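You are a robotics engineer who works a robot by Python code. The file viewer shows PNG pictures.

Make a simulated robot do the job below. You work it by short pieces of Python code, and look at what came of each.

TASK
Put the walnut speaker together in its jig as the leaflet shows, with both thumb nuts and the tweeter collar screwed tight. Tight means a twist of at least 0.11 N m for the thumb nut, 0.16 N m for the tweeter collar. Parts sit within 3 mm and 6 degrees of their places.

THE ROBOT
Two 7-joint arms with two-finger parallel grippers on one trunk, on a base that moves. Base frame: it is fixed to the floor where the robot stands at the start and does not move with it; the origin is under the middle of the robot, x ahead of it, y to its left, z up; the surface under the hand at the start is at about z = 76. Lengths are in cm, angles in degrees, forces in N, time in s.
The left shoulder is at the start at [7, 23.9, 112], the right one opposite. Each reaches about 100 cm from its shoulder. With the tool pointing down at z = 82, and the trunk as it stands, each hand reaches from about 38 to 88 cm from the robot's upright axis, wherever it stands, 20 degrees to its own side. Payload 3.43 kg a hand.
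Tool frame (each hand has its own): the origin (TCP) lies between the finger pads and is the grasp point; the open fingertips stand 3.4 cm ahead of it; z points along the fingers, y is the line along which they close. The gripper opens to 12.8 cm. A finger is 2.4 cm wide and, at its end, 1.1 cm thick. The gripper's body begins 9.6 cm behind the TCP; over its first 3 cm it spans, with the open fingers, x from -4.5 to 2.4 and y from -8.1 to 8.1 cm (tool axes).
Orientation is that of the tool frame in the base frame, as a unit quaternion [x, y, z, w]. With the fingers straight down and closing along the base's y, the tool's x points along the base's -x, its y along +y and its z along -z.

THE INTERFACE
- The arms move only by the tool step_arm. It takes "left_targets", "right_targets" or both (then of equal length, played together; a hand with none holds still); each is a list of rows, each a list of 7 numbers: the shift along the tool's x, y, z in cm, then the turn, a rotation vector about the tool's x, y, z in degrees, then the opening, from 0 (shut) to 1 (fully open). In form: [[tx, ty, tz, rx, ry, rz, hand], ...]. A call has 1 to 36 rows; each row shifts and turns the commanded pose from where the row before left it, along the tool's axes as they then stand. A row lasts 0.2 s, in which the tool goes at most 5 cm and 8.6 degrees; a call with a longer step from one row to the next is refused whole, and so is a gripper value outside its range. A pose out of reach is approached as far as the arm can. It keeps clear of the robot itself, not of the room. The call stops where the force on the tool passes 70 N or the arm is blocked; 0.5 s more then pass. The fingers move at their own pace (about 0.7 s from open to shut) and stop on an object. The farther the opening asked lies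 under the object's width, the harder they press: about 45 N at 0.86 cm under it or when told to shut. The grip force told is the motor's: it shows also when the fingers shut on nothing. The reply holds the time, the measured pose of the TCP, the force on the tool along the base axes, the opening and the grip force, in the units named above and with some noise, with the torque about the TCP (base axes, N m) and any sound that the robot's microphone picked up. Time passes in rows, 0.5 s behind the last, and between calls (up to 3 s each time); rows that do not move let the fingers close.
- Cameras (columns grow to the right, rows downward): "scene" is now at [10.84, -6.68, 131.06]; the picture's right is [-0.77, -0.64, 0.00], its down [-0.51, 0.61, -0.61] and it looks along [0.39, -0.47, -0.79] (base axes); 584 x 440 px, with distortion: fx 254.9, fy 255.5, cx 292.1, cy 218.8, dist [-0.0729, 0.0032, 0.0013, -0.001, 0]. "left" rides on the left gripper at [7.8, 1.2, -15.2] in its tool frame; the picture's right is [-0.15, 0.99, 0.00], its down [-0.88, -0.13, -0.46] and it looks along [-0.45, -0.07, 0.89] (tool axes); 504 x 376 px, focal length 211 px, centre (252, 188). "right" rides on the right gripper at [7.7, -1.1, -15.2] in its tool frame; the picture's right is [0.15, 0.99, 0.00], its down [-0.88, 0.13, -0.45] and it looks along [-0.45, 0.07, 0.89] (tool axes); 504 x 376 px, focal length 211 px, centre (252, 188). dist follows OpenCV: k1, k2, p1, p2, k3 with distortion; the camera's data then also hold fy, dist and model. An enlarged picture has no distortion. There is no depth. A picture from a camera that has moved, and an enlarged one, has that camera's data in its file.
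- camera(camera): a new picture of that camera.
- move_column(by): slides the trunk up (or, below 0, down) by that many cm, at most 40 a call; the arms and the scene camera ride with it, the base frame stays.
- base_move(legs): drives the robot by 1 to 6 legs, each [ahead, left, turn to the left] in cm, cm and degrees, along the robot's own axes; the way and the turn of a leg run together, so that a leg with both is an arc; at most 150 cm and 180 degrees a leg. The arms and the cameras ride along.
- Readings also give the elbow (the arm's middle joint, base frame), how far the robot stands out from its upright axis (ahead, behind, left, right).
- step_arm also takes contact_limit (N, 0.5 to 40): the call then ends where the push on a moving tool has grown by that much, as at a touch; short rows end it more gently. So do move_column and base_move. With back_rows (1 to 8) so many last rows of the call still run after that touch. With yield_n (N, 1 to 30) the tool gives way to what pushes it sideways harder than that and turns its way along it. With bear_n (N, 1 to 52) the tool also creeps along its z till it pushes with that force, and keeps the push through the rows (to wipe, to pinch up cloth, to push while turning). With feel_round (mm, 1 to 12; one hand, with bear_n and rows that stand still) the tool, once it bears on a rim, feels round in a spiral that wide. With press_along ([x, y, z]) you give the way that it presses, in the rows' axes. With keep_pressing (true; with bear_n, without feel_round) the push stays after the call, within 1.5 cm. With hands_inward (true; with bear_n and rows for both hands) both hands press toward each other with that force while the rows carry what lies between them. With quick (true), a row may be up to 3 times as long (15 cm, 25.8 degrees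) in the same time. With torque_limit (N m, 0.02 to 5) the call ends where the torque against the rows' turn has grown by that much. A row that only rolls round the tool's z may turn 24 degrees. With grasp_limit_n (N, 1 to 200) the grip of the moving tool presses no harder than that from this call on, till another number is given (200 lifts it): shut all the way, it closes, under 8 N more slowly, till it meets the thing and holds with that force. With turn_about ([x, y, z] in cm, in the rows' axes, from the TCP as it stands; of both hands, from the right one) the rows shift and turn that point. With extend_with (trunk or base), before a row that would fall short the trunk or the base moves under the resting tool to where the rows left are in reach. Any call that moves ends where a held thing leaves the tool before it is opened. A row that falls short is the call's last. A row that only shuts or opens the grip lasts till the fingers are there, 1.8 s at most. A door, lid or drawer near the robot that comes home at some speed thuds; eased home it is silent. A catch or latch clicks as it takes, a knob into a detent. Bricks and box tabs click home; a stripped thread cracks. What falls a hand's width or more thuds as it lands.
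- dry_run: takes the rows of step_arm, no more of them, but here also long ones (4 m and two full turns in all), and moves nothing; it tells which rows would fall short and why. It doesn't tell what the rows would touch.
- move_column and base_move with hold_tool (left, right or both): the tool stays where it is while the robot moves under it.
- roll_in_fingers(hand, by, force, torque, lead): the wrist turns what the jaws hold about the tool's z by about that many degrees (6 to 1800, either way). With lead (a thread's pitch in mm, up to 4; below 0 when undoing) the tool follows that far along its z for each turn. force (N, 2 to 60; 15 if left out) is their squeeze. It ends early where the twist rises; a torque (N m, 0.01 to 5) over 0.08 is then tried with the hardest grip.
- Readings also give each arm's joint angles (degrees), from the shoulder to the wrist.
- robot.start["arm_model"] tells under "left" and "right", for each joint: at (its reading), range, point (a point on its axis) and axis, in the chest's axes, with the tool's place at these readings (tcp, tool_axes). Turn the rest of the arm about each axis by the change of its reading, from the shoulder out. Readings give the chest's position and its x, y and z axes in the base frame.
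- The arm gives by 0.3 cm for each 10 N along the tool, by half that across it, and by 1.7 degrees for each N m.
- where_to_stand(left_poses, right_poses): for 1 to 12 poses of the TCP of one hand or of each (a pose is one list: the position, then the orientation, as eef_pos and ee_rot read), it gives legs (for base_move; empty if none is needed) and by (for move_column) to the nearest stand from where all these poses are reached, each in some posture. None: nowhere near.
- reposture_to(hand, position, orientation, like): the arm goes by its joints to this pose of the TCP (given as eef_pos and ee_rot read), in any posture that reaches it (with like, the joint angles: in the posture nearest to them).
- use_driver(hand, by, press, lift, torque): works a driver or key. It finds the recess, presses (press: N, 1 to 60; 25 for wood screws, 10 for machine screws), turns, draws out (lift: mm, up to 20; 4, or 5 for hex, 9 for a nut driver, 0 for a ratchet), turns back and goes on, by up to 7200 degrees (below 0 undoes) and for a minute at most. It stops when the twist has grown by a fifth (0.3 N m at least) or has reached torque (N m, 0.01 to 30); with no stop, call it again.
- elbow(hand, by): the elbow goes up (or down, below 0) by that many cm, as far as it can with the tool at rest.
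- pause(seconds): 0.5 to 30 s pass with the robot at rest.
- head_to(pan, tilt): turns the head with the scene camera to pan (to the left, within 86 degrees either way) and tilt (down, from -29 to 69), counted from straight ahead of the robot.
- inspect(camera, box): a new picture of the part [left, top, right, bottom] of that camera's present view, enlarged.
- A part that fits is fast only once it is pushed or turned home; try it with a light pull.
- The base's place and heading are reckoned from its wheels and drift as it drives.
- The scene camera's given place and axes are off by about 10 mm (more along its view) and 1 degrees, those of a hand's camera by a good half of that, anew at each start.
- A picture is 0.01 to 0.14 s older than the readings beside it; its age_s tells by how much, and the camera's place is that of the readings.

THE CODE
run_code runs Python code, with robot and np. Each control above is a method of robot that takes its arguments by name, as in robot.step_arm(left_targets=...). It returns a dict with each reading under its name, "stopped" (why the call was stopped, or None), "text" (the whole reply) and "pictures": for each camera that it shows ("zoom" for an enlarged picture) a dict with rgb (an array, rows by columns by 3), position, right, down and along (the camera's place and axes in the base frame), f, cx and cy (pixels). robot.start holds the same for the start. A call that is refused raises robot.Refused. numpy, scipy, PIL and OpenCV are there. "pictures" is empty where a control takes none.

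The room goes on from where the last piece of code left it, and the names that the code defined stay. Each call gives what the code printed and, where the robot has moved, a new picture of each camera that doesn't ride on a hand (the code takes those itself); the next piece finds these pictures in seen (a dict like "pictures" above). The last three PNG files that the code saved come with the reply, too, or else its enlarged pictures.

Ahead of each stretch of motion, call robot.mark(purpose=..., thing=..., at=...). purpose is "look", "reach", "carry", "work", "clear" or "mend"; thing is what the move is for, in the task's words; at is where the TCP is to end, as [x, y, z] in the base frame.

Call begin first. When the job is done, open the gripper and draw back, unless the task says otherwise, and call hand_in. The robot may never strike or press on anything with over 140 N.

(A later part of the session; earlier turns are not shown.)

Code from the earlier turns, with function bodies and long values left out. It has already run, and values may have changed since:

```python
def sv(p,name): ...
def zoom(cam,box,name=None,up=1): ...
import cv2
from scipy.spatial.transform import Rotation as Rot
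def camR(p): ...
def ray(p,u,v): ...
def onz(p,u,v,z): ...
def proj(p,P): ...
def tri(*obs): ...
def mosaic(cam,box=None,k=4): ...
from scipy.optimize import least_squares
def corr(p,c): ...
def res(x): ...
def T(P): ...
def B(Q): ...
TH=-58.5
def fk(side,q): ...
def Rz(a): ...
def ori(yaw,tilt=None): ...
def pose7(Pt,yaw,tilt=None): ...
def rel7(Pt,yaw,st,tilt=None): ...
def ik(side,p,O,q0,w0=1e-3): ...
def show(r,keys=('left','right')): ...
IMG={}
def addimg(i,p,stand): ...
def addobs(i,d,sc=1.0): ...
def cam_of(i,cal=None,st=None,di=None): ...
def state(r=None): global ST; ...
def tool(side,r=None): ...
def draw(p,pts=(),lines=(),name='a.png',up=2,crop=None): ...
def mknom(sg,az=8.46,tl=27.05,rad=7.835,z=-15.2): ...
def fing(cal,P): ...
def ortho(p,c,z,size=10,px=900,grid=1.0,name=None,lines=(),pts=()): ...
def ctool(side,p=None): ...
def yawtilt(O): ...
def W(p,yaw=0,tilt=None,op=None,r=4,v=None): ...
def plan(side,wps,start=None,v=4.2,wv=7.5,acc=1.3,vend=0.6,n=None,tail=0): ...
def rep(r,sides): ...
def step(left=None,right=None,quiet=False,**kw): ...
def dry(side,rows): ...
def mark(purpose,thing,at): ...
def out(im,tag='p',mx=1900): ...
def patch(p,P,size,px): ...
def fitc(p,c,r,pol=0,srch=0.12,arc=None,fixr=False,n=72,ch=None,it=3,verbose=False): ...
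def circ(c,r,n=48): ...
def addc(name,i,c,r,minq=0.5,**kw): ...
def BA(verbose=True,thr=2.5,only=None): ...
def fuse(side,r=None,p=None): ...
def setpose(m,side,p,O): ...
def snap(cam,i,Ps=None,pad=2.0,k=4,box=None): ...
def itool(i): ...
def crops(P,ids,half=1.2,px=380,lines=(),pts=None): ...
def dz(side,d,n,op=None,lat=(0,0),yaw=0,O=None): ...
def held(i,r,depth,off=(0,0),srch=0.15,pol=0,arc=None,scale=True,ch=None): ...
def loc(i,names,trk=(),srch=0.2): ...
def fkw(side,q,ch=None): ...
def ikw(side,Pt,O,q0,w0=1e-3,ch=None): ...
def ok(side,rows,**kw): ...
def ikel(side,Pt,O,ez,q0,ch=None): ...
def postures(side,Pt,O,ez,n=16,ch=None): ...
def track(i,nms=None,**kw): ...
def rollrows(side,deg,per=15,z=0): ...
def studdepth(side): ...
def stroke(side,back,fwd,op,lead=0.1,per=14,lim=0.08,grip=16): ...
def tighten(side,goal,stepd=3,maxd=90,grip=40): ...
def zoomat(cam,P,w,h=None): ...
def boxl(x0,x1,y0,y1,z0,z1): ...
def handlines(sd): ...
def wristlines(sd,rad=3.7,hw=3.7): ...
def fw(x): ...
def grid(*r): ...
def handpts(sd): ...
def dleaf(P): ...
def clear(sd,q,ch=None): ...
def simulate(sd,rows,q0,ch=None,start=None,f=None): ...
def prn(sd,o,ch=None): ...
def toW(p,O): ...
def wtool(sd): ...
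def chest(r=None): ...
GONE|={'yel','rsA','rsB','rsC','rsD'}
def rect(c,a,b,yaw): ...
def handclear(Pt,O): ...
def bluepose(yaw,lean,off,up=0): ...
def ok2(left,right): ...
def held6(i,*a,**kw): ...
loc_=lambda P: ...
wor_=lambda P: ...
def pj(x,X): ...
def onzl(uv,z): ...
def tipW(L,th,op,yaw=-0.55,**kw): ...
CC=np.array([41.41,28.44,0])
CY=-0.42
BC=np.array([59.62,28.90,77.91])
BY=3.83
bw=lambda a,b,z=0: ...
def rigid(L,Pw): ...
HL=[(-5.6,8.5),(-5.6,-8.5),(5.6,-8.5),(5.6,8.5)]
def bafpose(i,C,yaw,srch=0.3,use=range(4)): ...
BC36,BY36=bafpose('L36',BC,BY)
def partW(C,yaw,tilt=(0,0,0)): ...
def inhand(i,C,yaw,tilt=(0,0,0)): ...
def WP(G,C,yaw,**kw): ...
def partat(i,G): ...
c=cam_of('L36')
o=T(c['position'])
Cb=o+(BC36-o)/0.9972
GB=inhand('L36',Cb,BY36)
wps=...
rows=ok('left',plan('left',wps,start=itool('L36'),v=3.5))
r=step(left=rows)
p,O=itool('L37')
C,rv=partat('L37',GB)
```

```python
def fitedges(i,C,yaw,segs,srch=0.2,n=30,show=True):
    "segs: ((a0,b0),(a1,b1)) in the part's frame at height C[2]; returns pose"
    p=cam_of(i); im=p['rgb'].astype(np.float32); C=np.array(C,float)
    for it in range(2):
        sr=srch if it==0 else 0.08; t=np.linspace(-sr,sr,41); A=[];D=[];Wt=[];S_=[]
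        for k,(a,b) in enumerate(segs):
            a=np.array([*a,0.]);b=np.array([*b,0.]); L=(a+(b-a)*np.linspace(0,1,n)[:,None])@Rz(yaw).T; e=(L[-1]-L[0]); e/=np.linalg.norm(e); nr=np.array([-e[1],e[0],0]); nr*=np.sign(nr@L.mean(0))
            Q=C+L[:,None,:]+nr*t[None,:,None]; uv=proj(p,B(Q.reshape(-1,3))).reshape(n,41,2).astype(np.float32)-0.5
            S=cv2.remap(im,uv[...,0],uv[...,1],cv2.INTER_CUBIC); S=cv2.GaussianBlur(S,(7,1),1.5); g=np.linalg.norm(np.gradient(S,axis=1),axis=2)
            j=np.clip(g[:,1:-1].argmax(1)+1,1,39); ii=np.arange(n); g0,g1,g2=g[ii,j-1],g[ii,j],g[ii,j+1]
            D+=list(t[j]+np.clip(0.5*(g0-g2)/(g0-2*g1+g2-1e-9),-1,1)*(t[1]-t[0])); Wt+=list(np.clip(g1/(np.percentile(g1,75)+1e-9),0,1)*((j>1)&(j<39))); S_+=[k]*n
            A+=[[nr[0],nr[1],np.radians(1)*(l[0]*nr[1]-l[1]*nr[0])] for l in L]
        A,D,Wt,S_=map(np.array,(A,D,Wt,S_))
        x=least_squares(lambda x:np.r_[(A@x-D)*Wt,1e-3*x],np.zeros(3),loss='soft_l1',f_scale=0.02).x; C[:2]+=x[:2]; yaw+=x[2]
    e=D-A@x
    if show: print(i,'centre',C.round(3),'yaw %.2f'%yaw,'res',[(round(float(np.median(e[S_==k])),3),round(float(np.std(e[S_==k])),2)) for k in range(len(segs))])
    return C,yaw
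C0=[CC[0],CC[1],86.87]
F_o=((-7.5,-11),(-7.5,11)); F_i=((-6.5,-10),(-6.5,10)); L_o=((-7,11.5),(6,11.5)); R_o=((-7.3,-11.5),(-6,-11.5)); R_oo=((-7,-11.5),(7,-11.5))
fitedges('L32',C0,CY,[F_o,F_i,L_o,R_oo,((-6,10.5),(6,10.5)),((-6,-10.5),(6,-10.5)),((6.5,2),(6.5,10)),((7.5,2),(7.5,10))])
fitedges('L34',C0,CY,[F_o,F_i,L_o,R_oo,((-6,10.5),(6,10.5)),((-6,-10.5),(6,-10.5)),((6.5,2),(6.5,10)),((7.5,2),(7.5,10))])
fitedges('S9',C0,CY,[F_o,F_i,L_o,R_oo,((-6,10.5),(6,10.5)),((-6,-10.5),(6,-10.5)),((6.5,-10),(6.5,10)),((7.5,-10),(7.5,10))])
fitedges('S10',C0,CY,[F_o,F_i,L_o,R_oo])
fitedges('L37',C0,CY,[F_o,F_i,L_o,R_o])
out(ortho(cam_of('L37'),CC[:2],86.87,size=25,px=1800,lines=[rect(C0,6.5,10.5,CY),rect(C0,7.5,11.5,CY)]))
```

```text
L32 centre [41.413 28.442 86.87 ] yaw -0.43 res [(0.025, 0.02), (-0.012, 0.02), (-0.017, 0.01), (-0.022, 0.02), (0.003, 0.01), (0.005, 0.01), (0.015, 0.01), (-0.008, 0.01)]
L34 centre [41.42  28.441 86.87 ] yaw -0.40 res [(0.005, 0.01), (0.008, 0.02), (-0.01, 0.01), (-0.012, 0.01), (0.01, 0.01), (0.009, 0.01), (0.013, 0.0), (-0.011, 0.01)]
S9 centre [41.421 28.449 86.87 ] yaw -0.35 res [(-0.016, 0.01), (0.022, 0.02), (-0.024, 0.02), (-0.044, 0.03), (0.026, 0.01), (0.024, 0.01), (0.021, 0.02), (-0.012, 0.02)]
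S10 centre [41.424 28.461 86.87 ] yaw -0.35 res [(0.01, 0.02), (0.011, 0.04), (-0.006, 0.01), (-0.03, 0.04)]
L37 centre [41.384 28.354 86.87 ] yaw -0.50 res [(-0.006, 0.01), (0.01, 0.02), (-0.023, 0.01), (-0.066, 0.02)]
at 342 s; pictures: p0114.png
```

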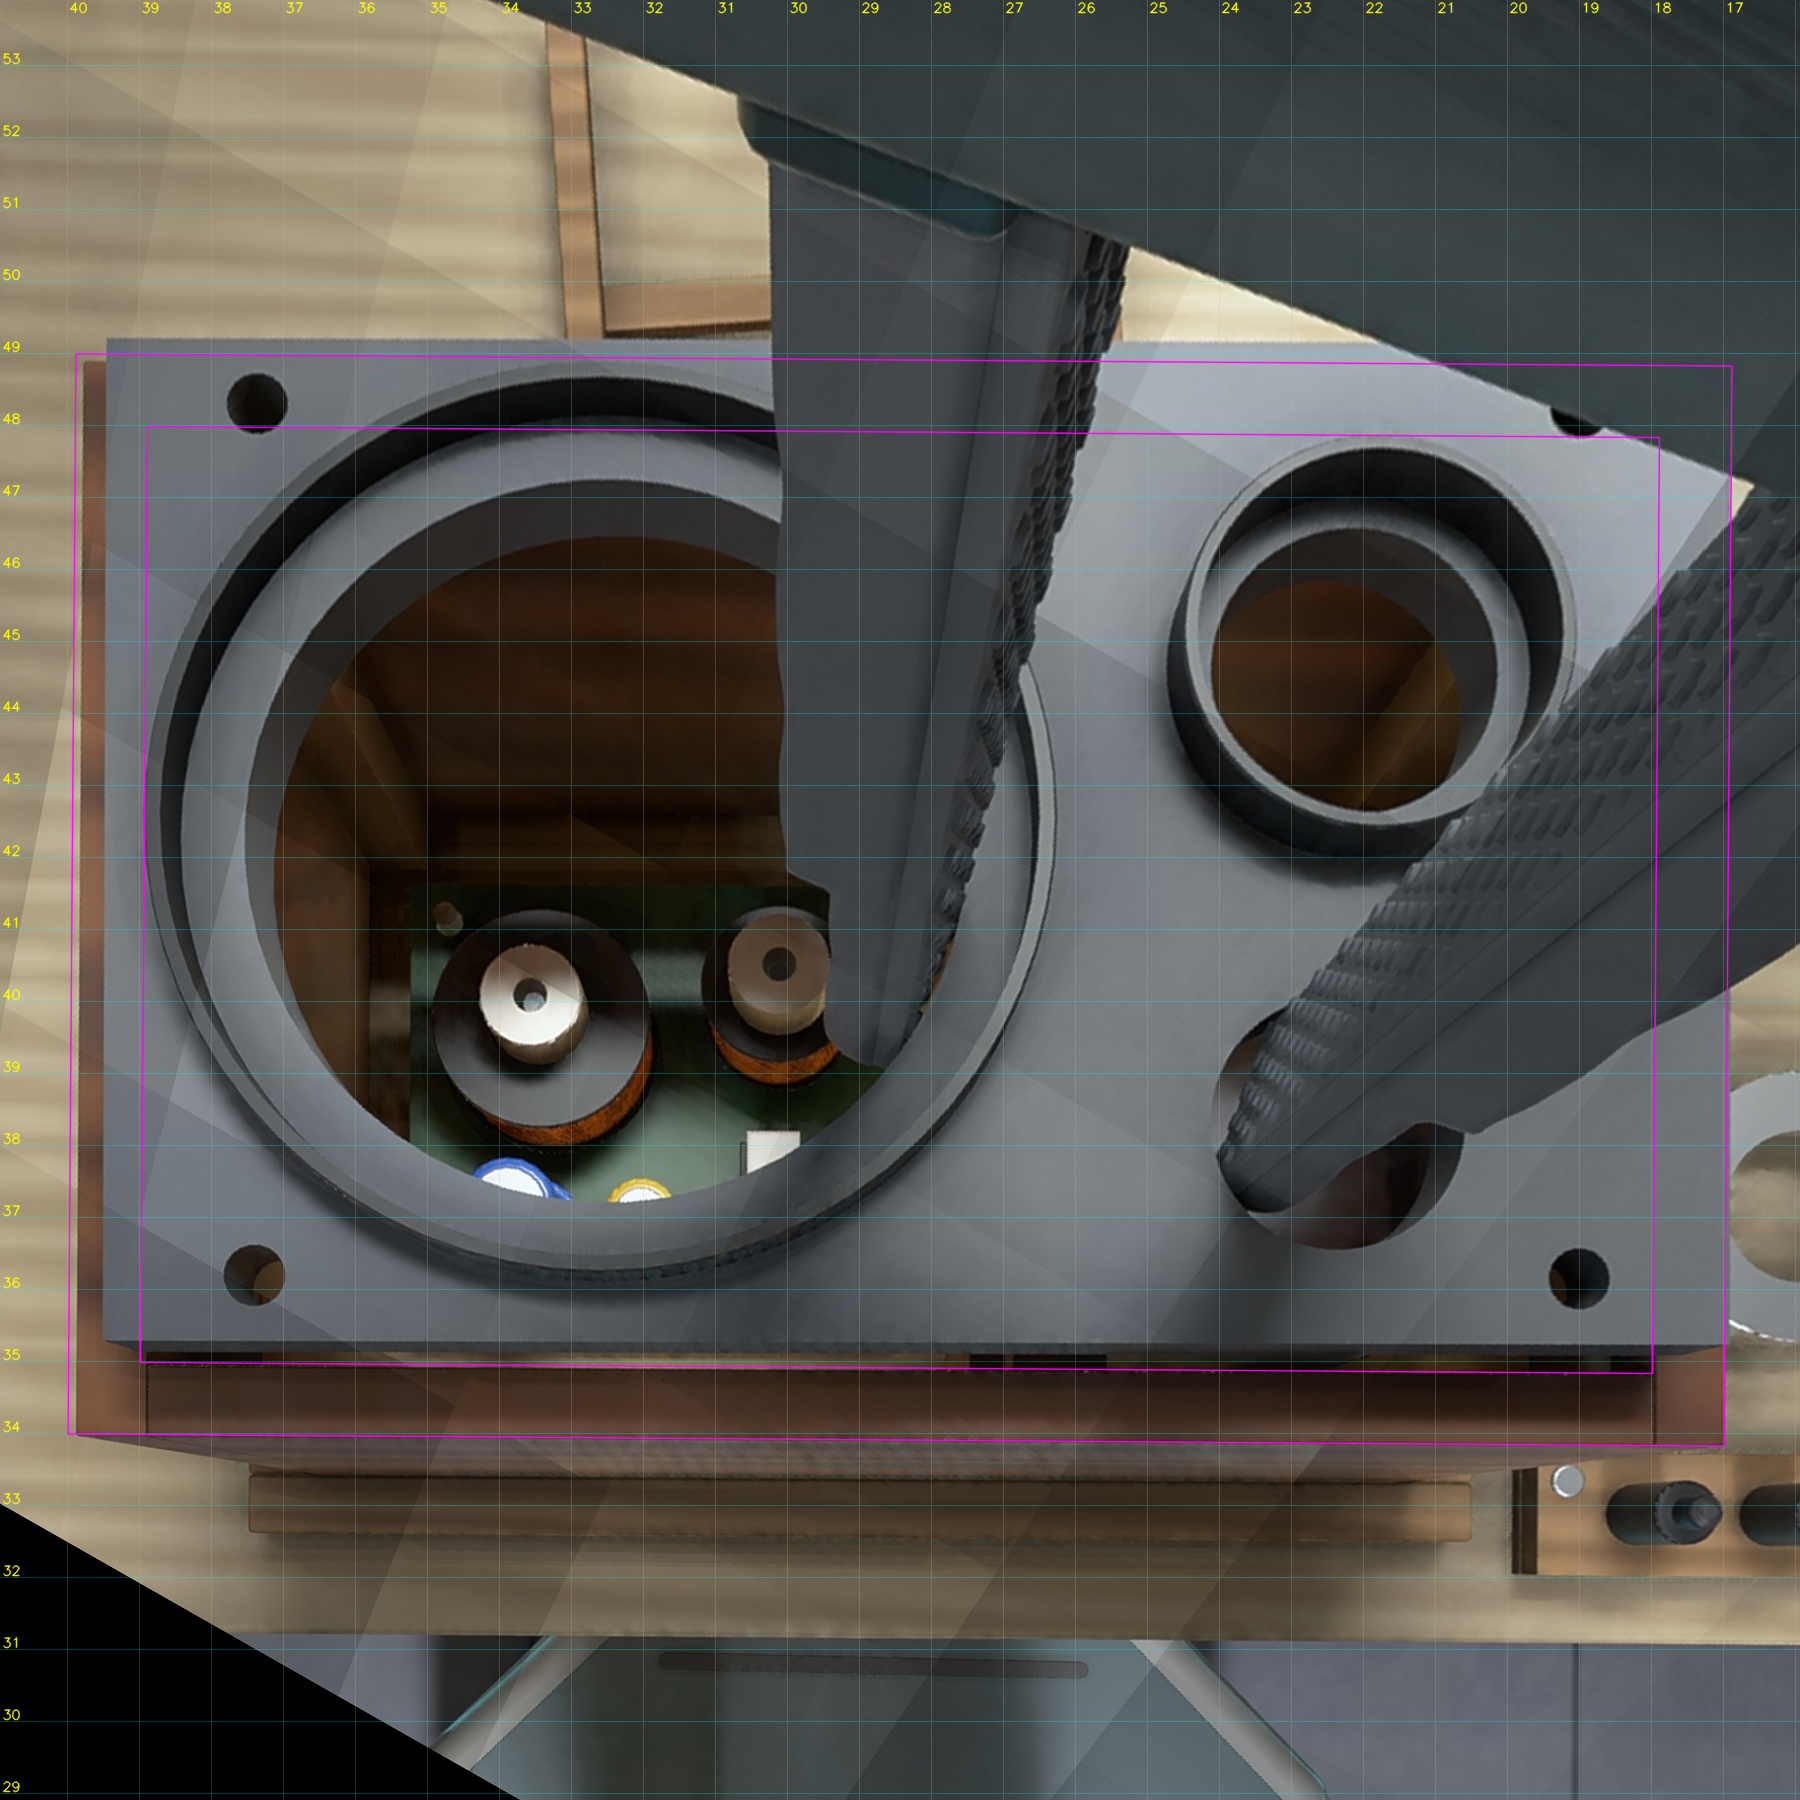

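```python
C,rv=partat('L37',GB)
t1=C+[-0.09,0.05,-0.15]; y1=rv[2]-0.27
rows=plan('left',[WP(GB,t1,y1,r=0,v=0.1),WP(GB,t1+[0,0,-1.75],y1)],start=itool('L37'),v=0.22,wv=0.4,vend=0.22)
rows=plan('left',[WP(GB,t1,y1)],start=itool('L37'),n=3)+dz('left',1.75,8,O=WP(GB,t1,y1)['O'])
r=step(left=ok('left',rows),contact_limit=6)
snap('left','L38'); snap('scene','S11',box=[200,200,400,365])
for i in ['L38','S11']: print(track(i,srch=0.4))
BA(verbose=False); C,rv=partat('L38',GB); print(C,rv)
bafpose('L38',C,rv[2]); bafpose('S11',C,rv[2]); fitedges('L38',C0,CY,[F_o,L_o,R_o]); fitedges('S11',C0,CY,[F_o,L_o,R_oo]); out(IMG['L38'])
```

```text
t 344.1 stopped: stopped in row 7 (left hand): the force on the tool changed by as much as was asked; the commanded pose now lies on the row's line, as far along as the tool got ["left joints allow a turn about the tool's z of: [120.0, -270.0]", "stopped in row 7 (left hand): the force on the tool changed by as much as was asked; the commanded pose now lies on the row's line, as far along as the tool got"] chest z 135.48
  left [39.21 26.12 90.42] yaw -21.68 tilt [-0.17 -0.04] eef [39.12 26.26 90.5 ] F [ 0.2  0.1 -0.3] M [-0.06  0.04  0.04] op 4.29 g 44.9 q [74, 12, -117, 130, -122, 78, -75] elb [ 56.  55. 123.]
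[('ps1', 0.98, 0.02, 0.01)]
[('conn', 0.97, 0.07, 0.03), ('k1', 1.0, 0.02, 0.02), ('k2', 1.0, 0.04, -0.01), ('ps1', 0.99, 0.01, -0.03), ('ps2', 0.97, 0.05, -0.01), ('dome', 0.99, -0.01, 0.02)]
[41.28809433 28.46268203 87.86876267] [-0.09807316 -0.01023518 -0.6587892 ]
  hole 0 [35.789 37.032 87.869] 0.393 1.0
  hole 1 [35.591 20.025 87.869] 0.39 1.0
  hole 2 [46.779 19.907 87.869] 0.393 0.42
  hole 3 [46.975 36.891 87.869] 0.387 1.0
 centre [41.286 28.461] yaw -0.66 scale 0.9998 [[0.01, 0.01], [0.0, -0.0], [-0.01, -0.0]]
  hole 0 [35.799 37.071 87.869] 0.395 1.0
  hole 1 [35.605 20.065 87.869] 0.387 1.0
  hole 2 [46.792 19.939 87.869] 0.386 1.0
  hole 3 [46.994 36.933 87.869] 0.386 1.0
 centre [41.298 28.502] yaw -0.67 scale 0.9998 [[0.0, 0.0], [0.01, -0.0], [-0.01, 0.0], [-0.0, -0.0]]
L38 centre [41.398 28.398 86.87 ] yaw -0.56 res [(0.0, 0.01), (-0.015, 0.01), (-0.016, 0.01)]
S11 centre [41.423 28.465 86.87 ] yaw -0.34 res [(0.002, 0.02), (-0.009, 0.02), (-0.024, 0.03)]
at 344 s; pictures: scene, p0115.png
```

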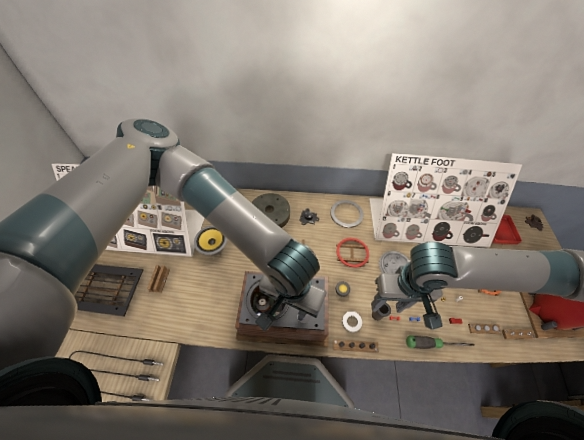

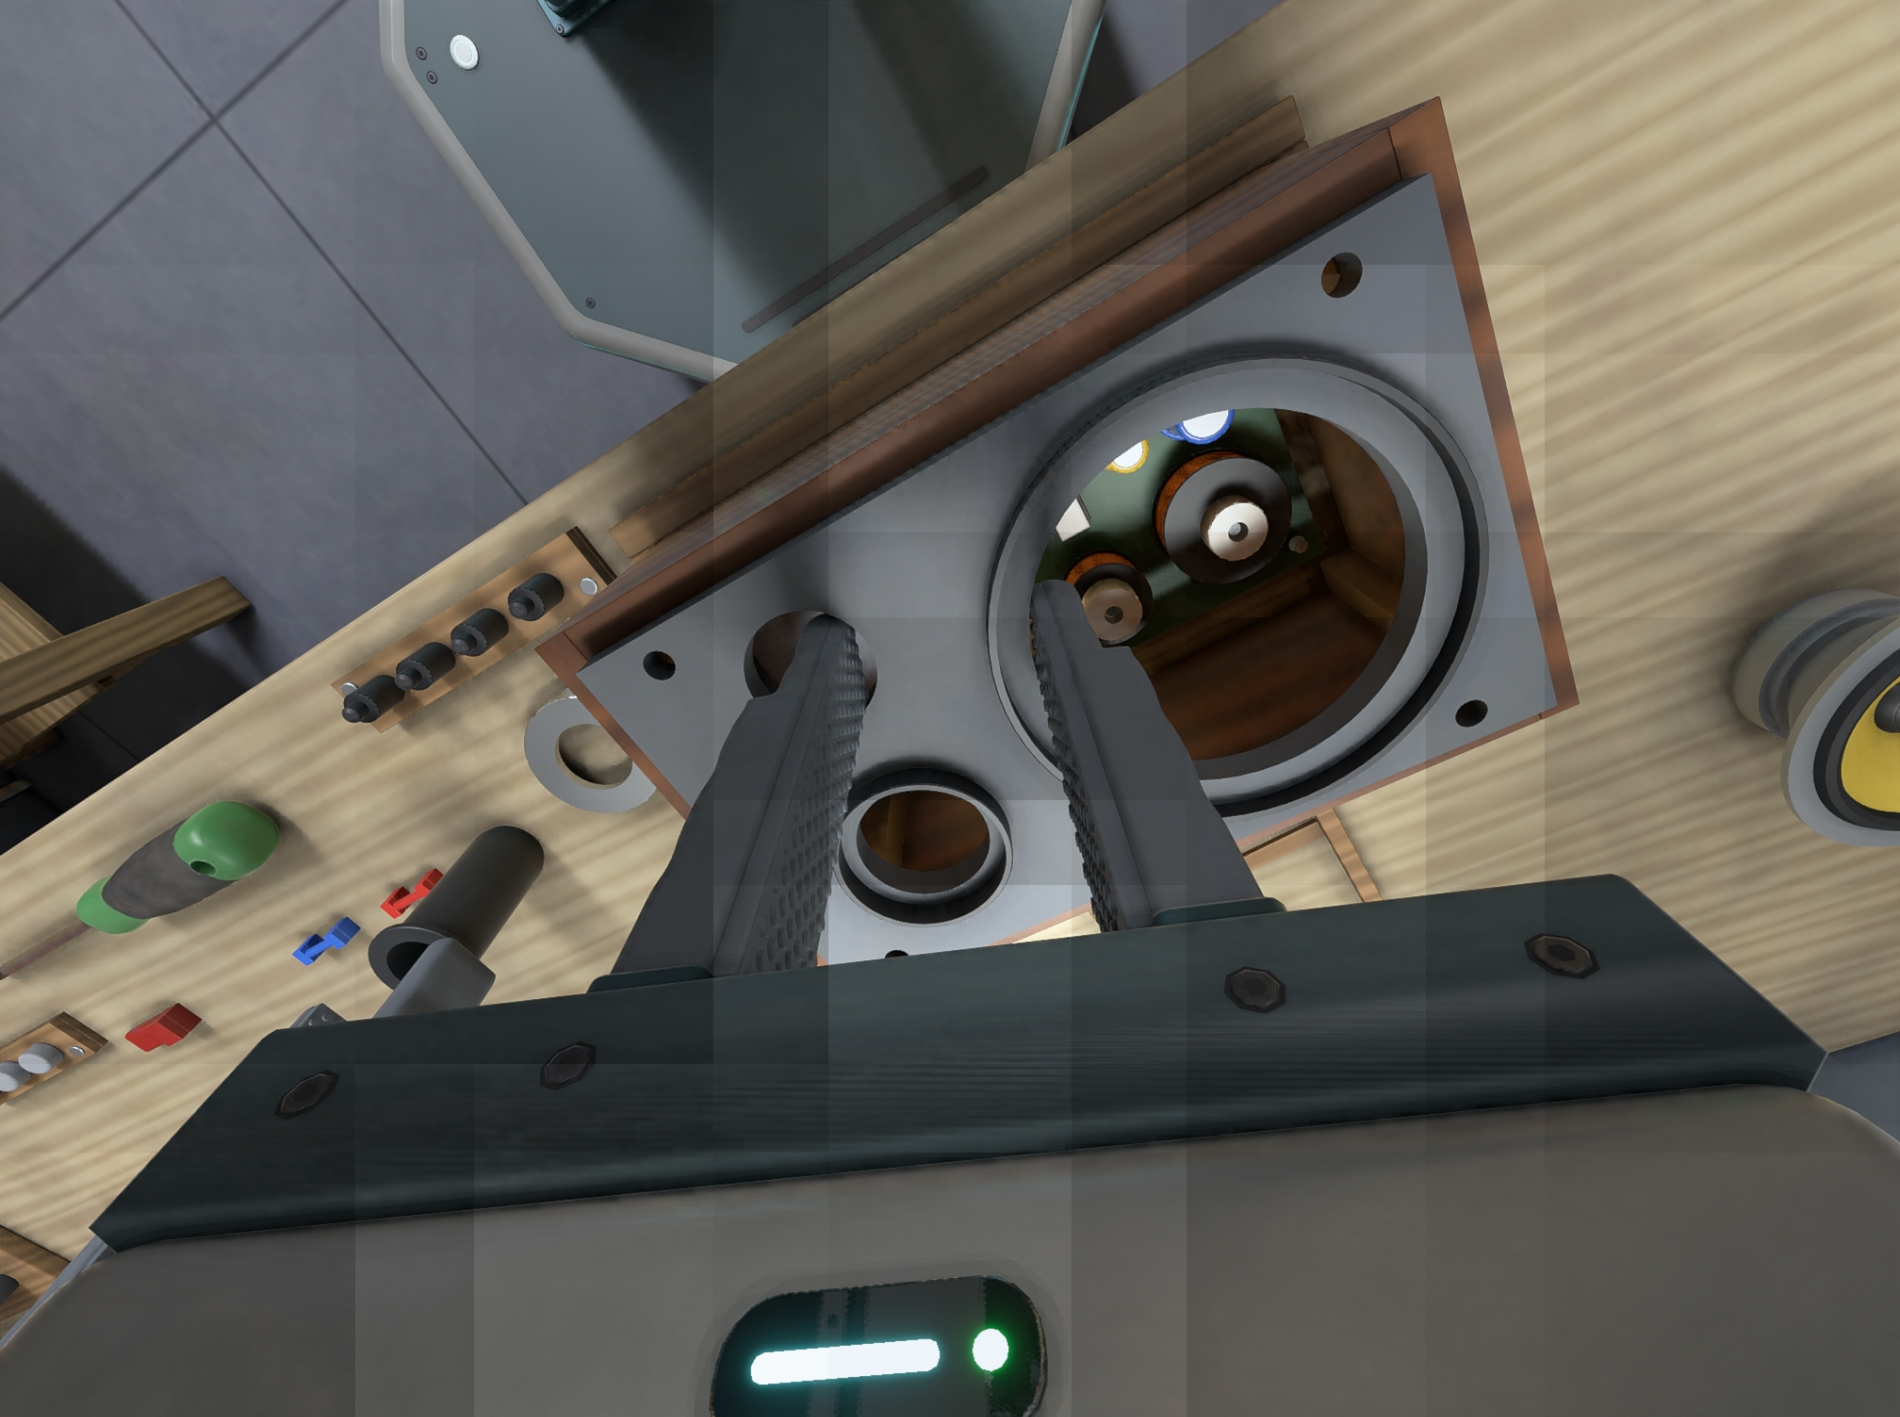

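```python
t1=C+[0.11,-0.05,0.06]; y1=rv[2]+0.2
rows=plan('left',[WP(GB,t1,y1)],start=itool('L38'),n=2)+dz('left',0.3,3,O=WP(GB,t1,y1)['O'])+dz('left',1.15,5,O=WP(GB,t1,y1)['O'])
r=step(left=ok('left',rows),contact_limit=8)
snap('left','L39'); snap('scene','S12',box=[200,200,400,365])
for i in ['L39','S12']: print(track(i,srch=0.4))
BA(verbose=False); C,rv=partat('L39',GB); print(C,rv)
bafpose('L39',C,rv[2]); bafpose('S12',C,rv[2]); fitedges('L39',C0,CY,[F_o,L_o,R_o]); fitedges('S12',C0,CY,[F_o,L_o,R_oo]); out(IMG['L39'])
```

```text
t 346.9 stopped: stopped in row 10 (left hand): the force on the tool changed by as much as was asked; the commanded pose now lies on the row's line, as far along as the tool got ["left joints allow a turn about the tool's z of: [120.0, -280.0]", 'heard: snap', "stopped in row 10 (left hand): the force on the tool changed by as much as was asked; the commanded pose now lies on the row's line, as far along as the tool got"] chest z 135.48
  left [39.32 26.05 89.52] yaw -21.58 tilt [-0.13 -0.18] eef [39.22 26.09 89.54] F [1.1 2.3 0.6] M [-0.48  0.23  0.2 ] op 4.29 g 44.3 q [73, 12, -117, 129, -123, 78, -76] elb [ 56.  54. 122.]
[('ps1', 0.99, -0.03, -0.04), ('nutL2', 0.89, -0.02, -0.04)]
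[('conn', 0.97, 0.07, 0.02), ('k1', 1.0, 0.02, 0.01), ('k2', 1.0, 0.03, -0.02), ('ps1', 1.0, 0.0, -0.03), ('ps2', 0.99, 0.04, -0.02), ('dome', 0.99, -0.02, 0.02), ('nutL2', 0.9, -0.01, 0.01)]
[41.38085962 28.40361422 86.93705503] [ 0.03179069 -0.16127163 -0.52275156]
  hole 0 [35.865 36.953 86.937] 0.392 1.0
  hole 1 [35.7   19.968 86.937] 0.389 1.0
  hole 2 [46.887 19.86  86.937] 0.386 0.42
  hole 3 [47.075 36.851 86.937] 0.389 1.0
 centre [41.385 28.405] yaw -0.57 scale 0.9999 [[-0.0, -0.01], [-0.0, 0.01], [0.01, 0.0]]
  hole 0 [35.876 36.984 86.937] 0.393 1.0
  hole 1 [35.714 20.001 86.937] 0.387 1.0
  hole 2 [46.905 19.892 86.937] 0.385 1.0
  hole 3 [47.069 36.88  86.937] 0.385 1.0
 centre [41.391 28.439] yaw -0.55 scale 0.9992 [[0.0, -0.01], [0.0, 0.01], [-0.0, 0.01], [-0.0, -0.01]]
L39 centre [41.392 28.415 86.87 ] yaw -0.39 res [(0.001, 0.02), (0.008, 0.0), (0.01, 0.0)]
S12 centre [41.426 28.471 86.87 ] yaw -0.36 res [(-0.0, 0.03), (-0.011, 0.02), (-0.019, 0.03)]
at 347 s; pictures: scene, p0116.png
```

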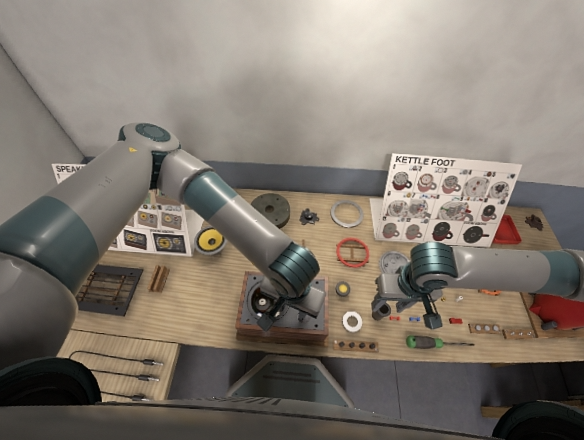

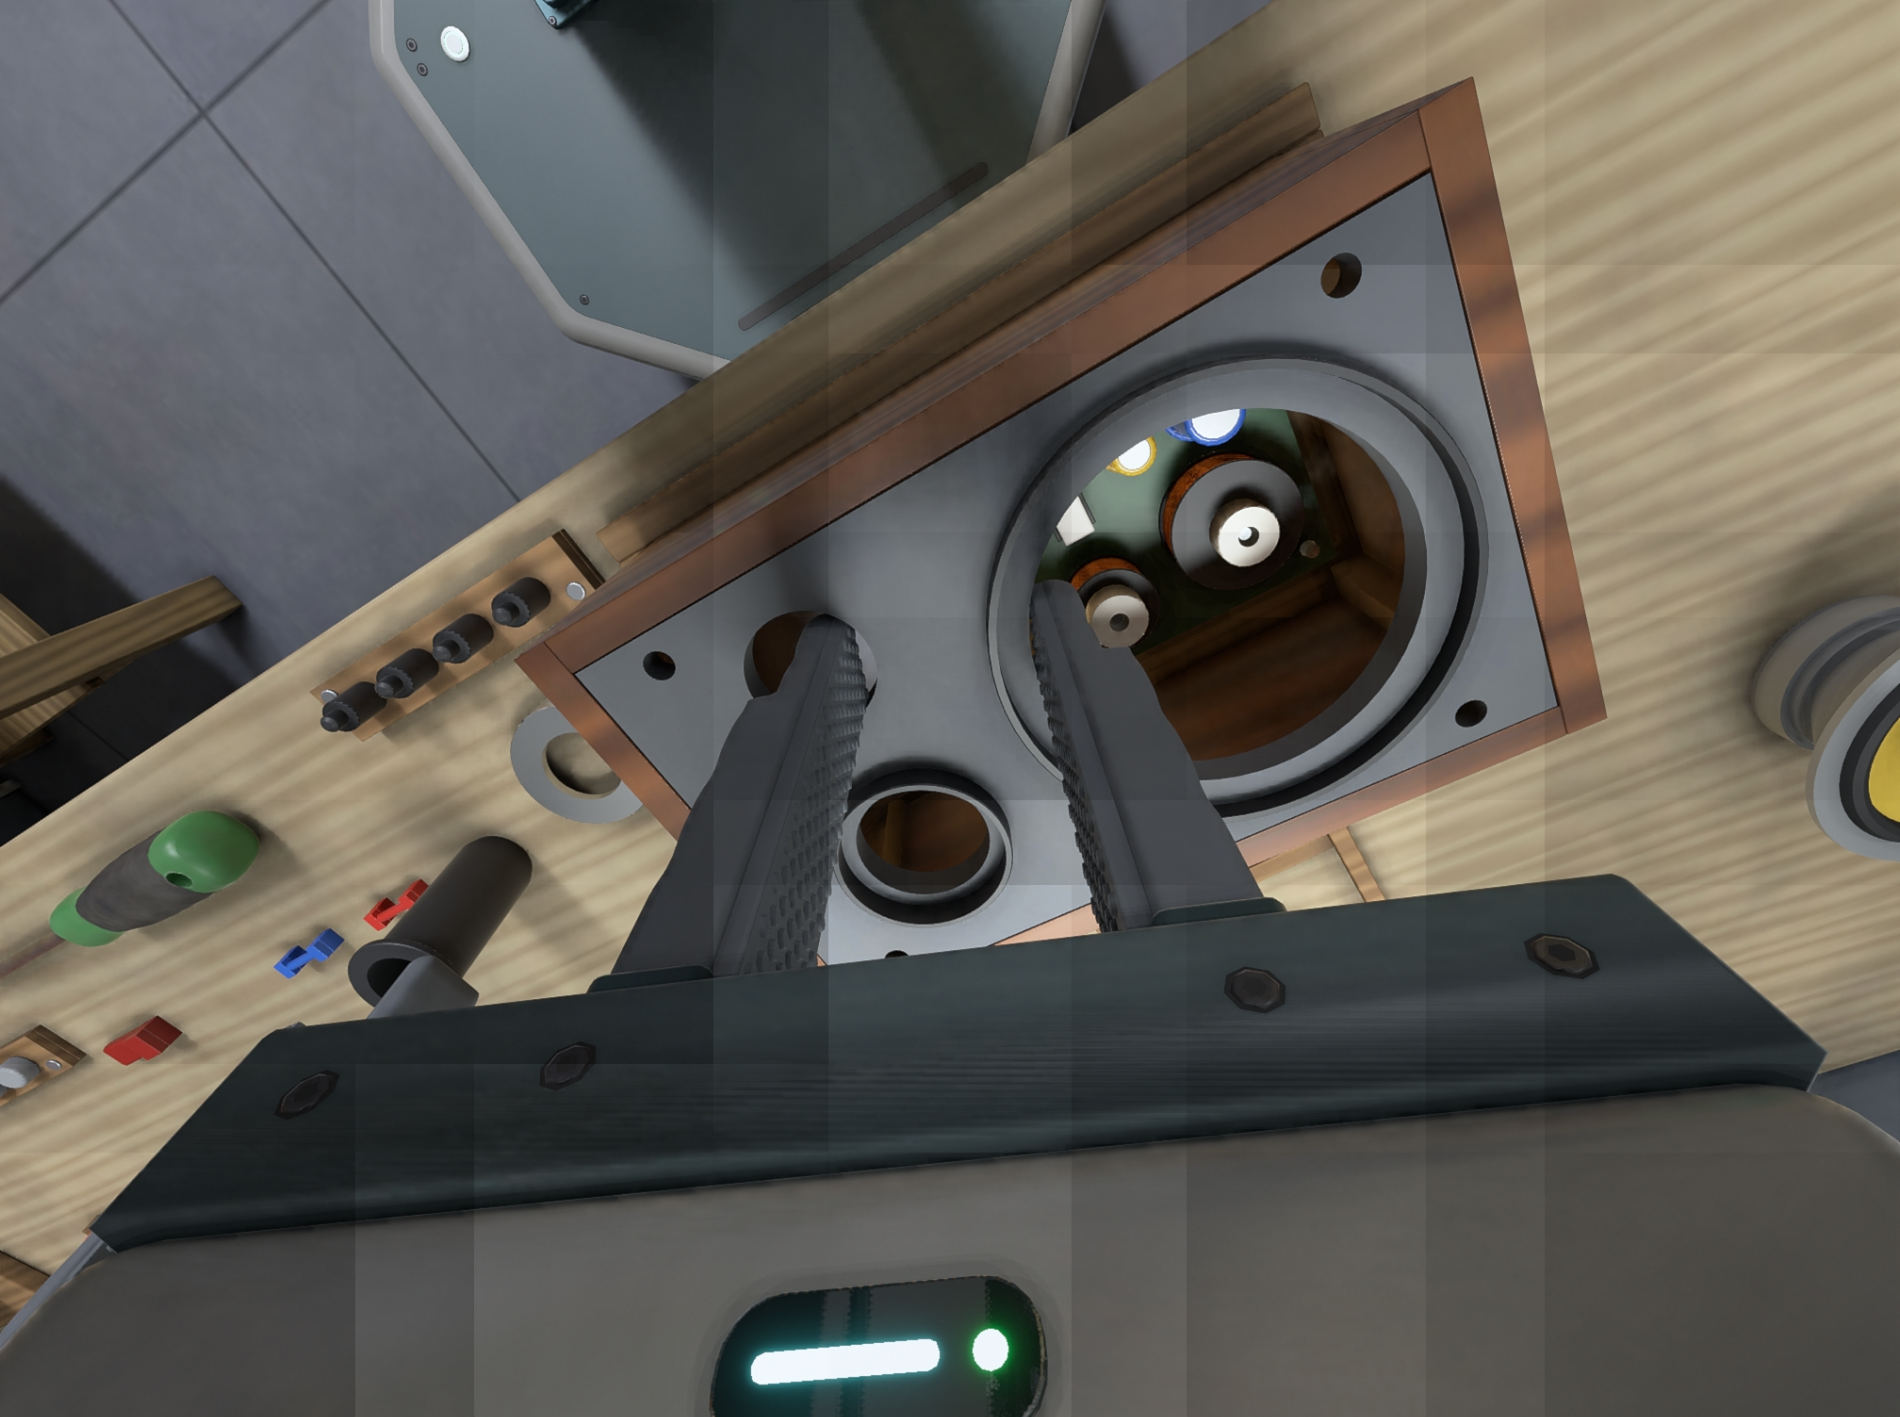

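```python
def fit3(ids,c,r,srch=0.15,it=3,**kw):
    "level circle seen in several pictures -> centre (3D), radius"
    c=np.array(c,float)
    for k in range(it):
        A=np.zeros((3,3));b=np.zeros(3);L=[]
        for i in ids:
            p=cam_of(i); cc,rr,q=fitc(p,c,r,srch=srch if k==0 else 0.08,**kw); o=T(p['position']); d=(cc-o)/np.linalg.norm(cc-o); L.append((i,cc,rr,q,o))
            if q>0.35: M=(np.eye(3)-np.outer(d,d))*q; A+=M; b+=M@o
        c=np.linalg.solve(A,b); r=np.average([rr*(o[2]-c[2])/(o[2]-cc[2]) for i,cc,rr,q,o in L],weights=[max(l[3]-0.3,1e-3) for l in L])
    print('c',c.round(3),'r %.3f'%r,[(i,(cc-c)[:2].round(2).tolist(),round(rr,2),round(q,2)) for i,cc,rr,q,o in L]); return c,r
out(np.vstack([np.hstack([ortho(cam_of(i),(53,50.5),81,size=14,px=620) for i in ['S6','L29','L32']]),np.hstack([ortho(cam_of(i),(61,7.5),77.8,size=14,px=620) for i in ['S7','L32','L35']])]))
out(np.vstack([crops(np.array([41.85,1.23,82]),['R21','R17','L34','L39'],half=3.5,px=470,pts=[]),crops(np.array([48.74,11.3,77.5]),['L35','R16','R17','L32'],half=3,px=470,pts=[]),crops(np.array([53,50.5,79]),['R17','L30','L34','L32'],half=7,px=470,pts=[])]))
```

```text
at 347 s; pictures: p0117.png, p0118.png
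```

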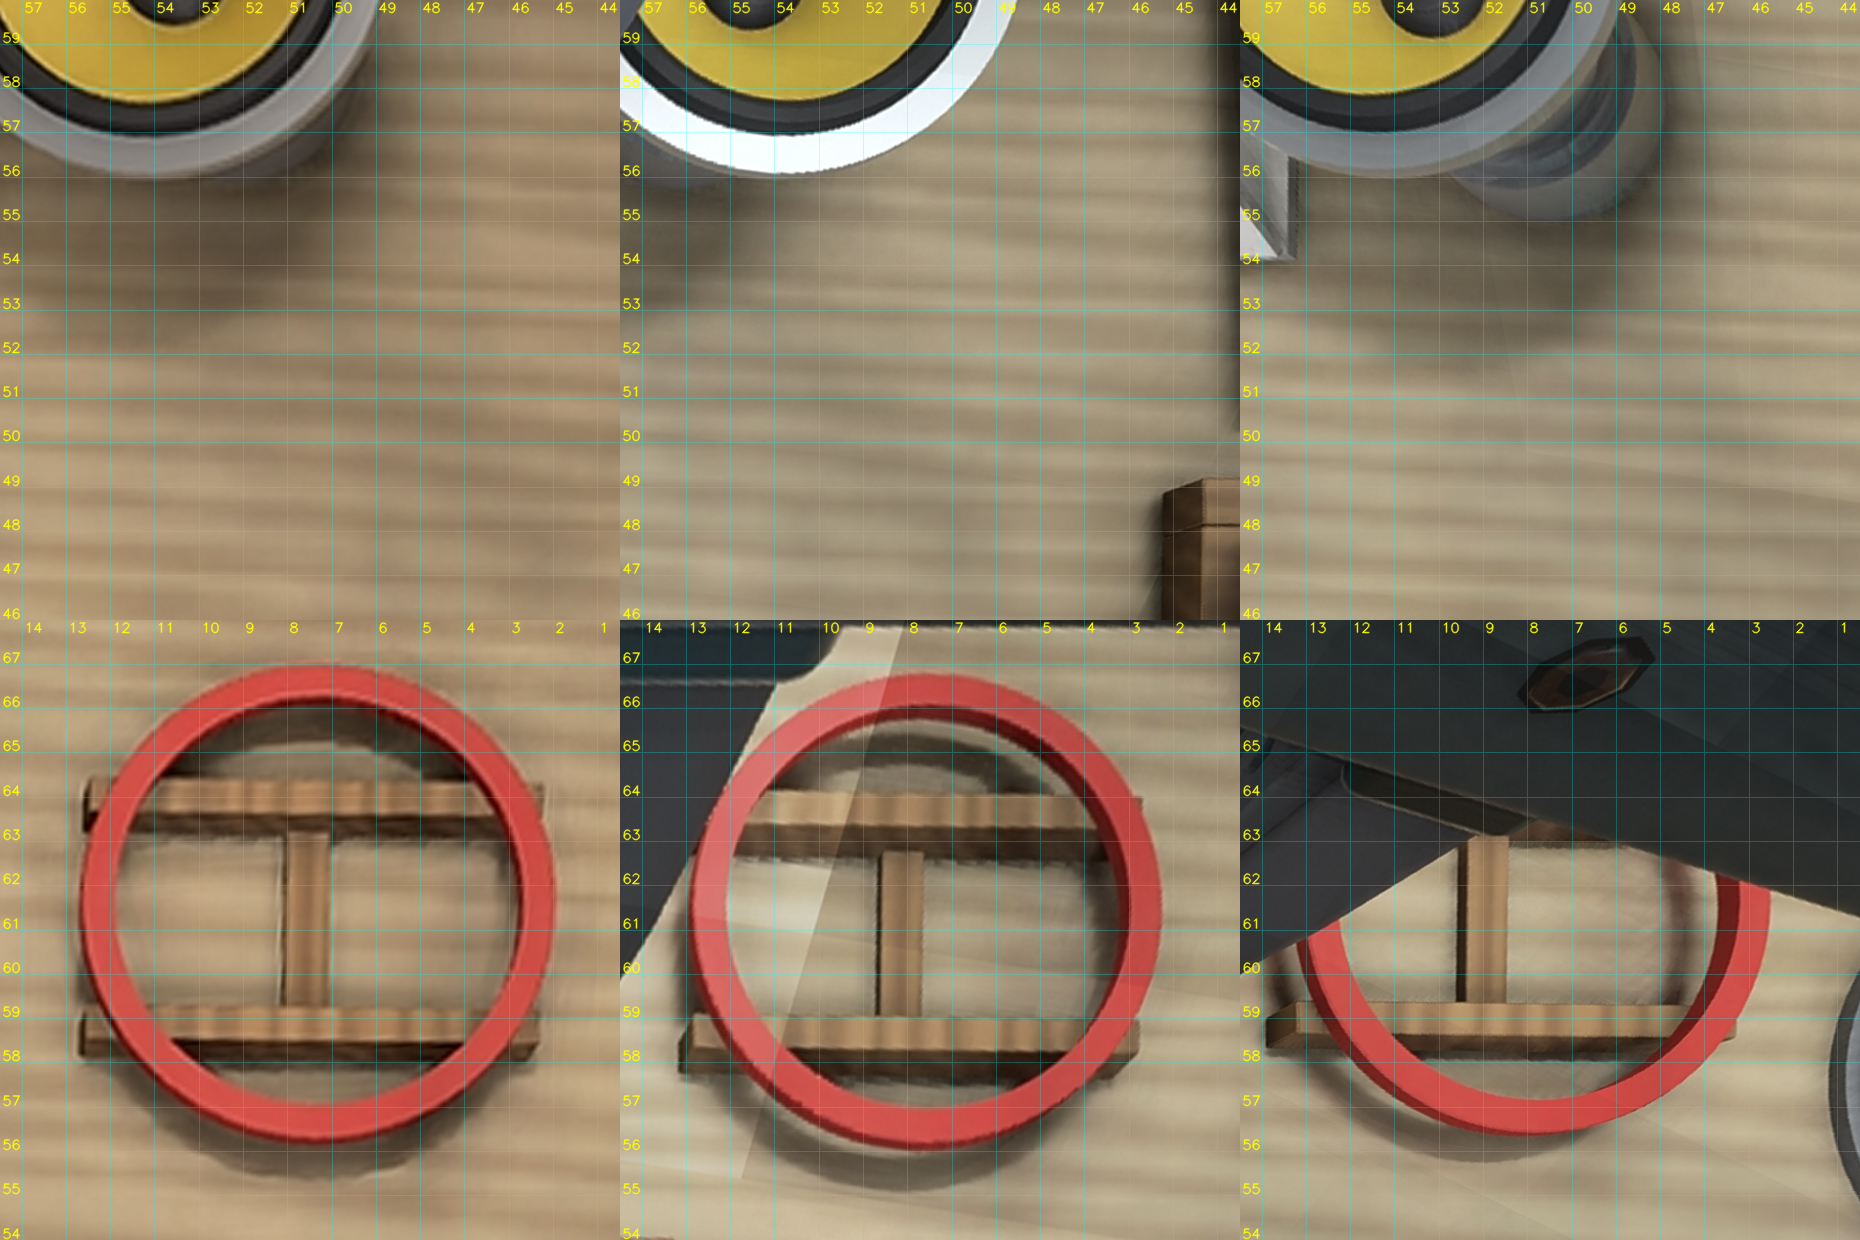

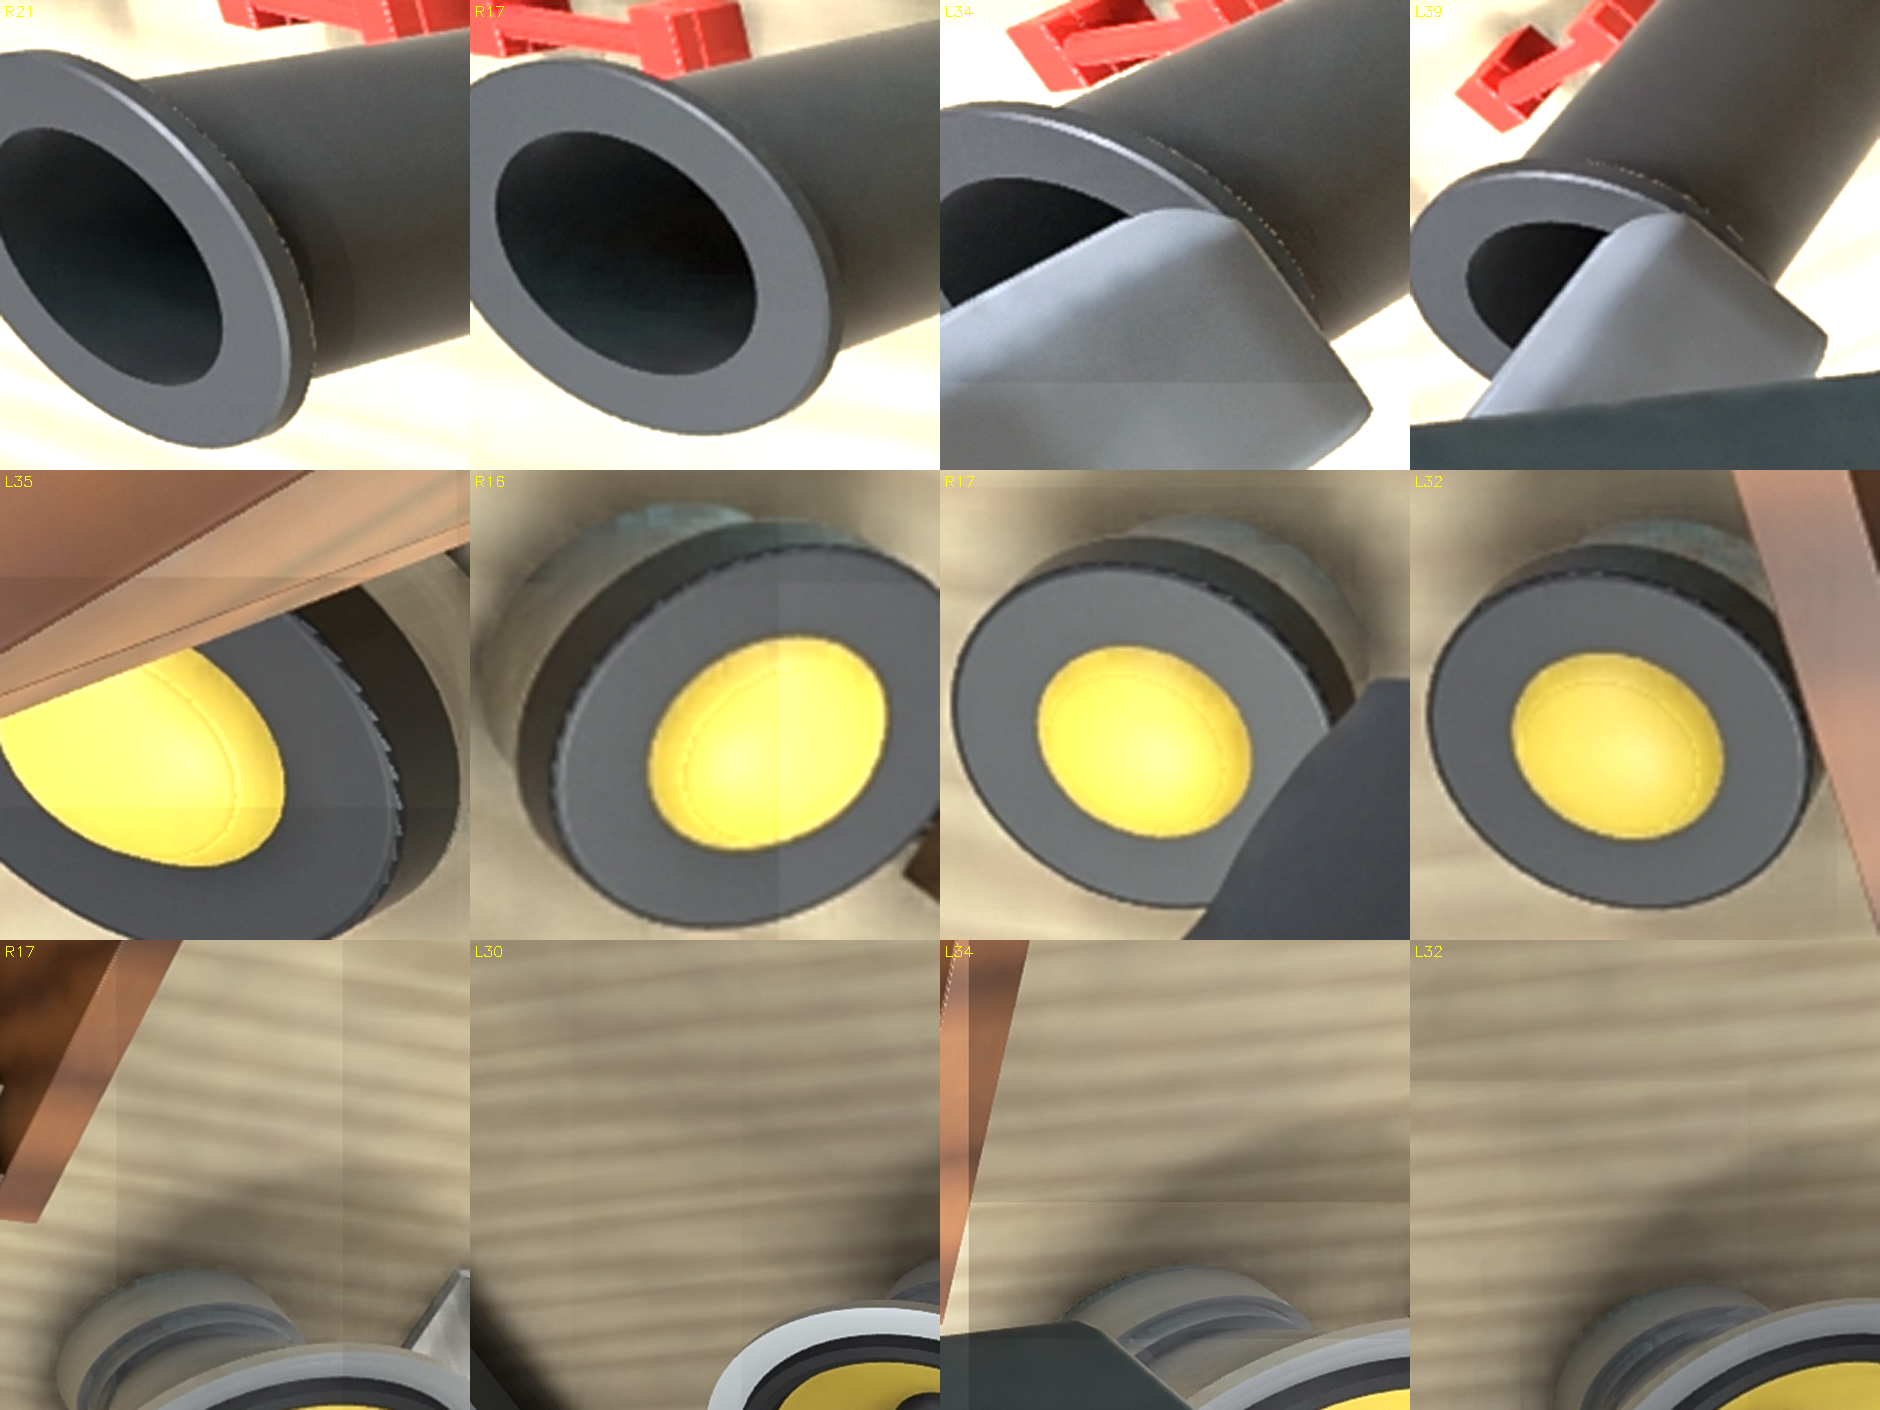

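```python
out(np.vstack([np.hstack([ortho(cam_of(i),(61.3,54.2),81,size=14,px=620) for i in ['S6','L29','L32']]),np.hstack([ortho(cam_of(i),(61.3,54.2),81,size=14,px=620) for i in ['S0','S1','L1']])]))
print('woofer surround'); fit3(['S6','L29','L32','S7','L30'],(61.35,54.15,81),4.4,srch=0.25,pol=1)
print('woofer flange'); fit3(['S6','L29','L32','S7','L30'],(61.35,54.15,81),5.25,srch=0.25)
print('gasket in'); fit3(['S6','S7','L32','S9'],(61.6,7.4,77.6),4.6,srch=0.25,pol=1,ch=(1,0,0),arc=(0,360))
print('tube'); fit3(['R21','R17','R22','R16'],(41.85,1.23,83.08),1.3,pol=1)
fit3(['R21','R17','R22','R16'],(41.85,1.23,83.08),2.0)
```

```text
woofer surround
Traceback (most recent call last):
  File "code134", line 2, in <module>
    print('woofer surround'); fit3(['S6','L29','L32','S7','L30'],(61.35,54.15,81),4.4,srch=0.25,pol=1)
                              ~~~~^^^^^^^^^^^^^^^^^^^^^^^^^^^^^^^^^^^^^^^^^^^^^^^^^^^^^^^^^^^^^^^^^^^^
  File "code133", line 9, in fit3
    c=np.linalg.solve(A,b); r=np.average([rr*(o[2]-c[2])/(o[2]-cc[2]) for i,cc,rr,q,o in L],weights=[max(l[3]-0.3,1e-3) for l in L])
numpy.linalg.LinAlgError: Singular matrix
at 347 s; pictures: p0119.png
```

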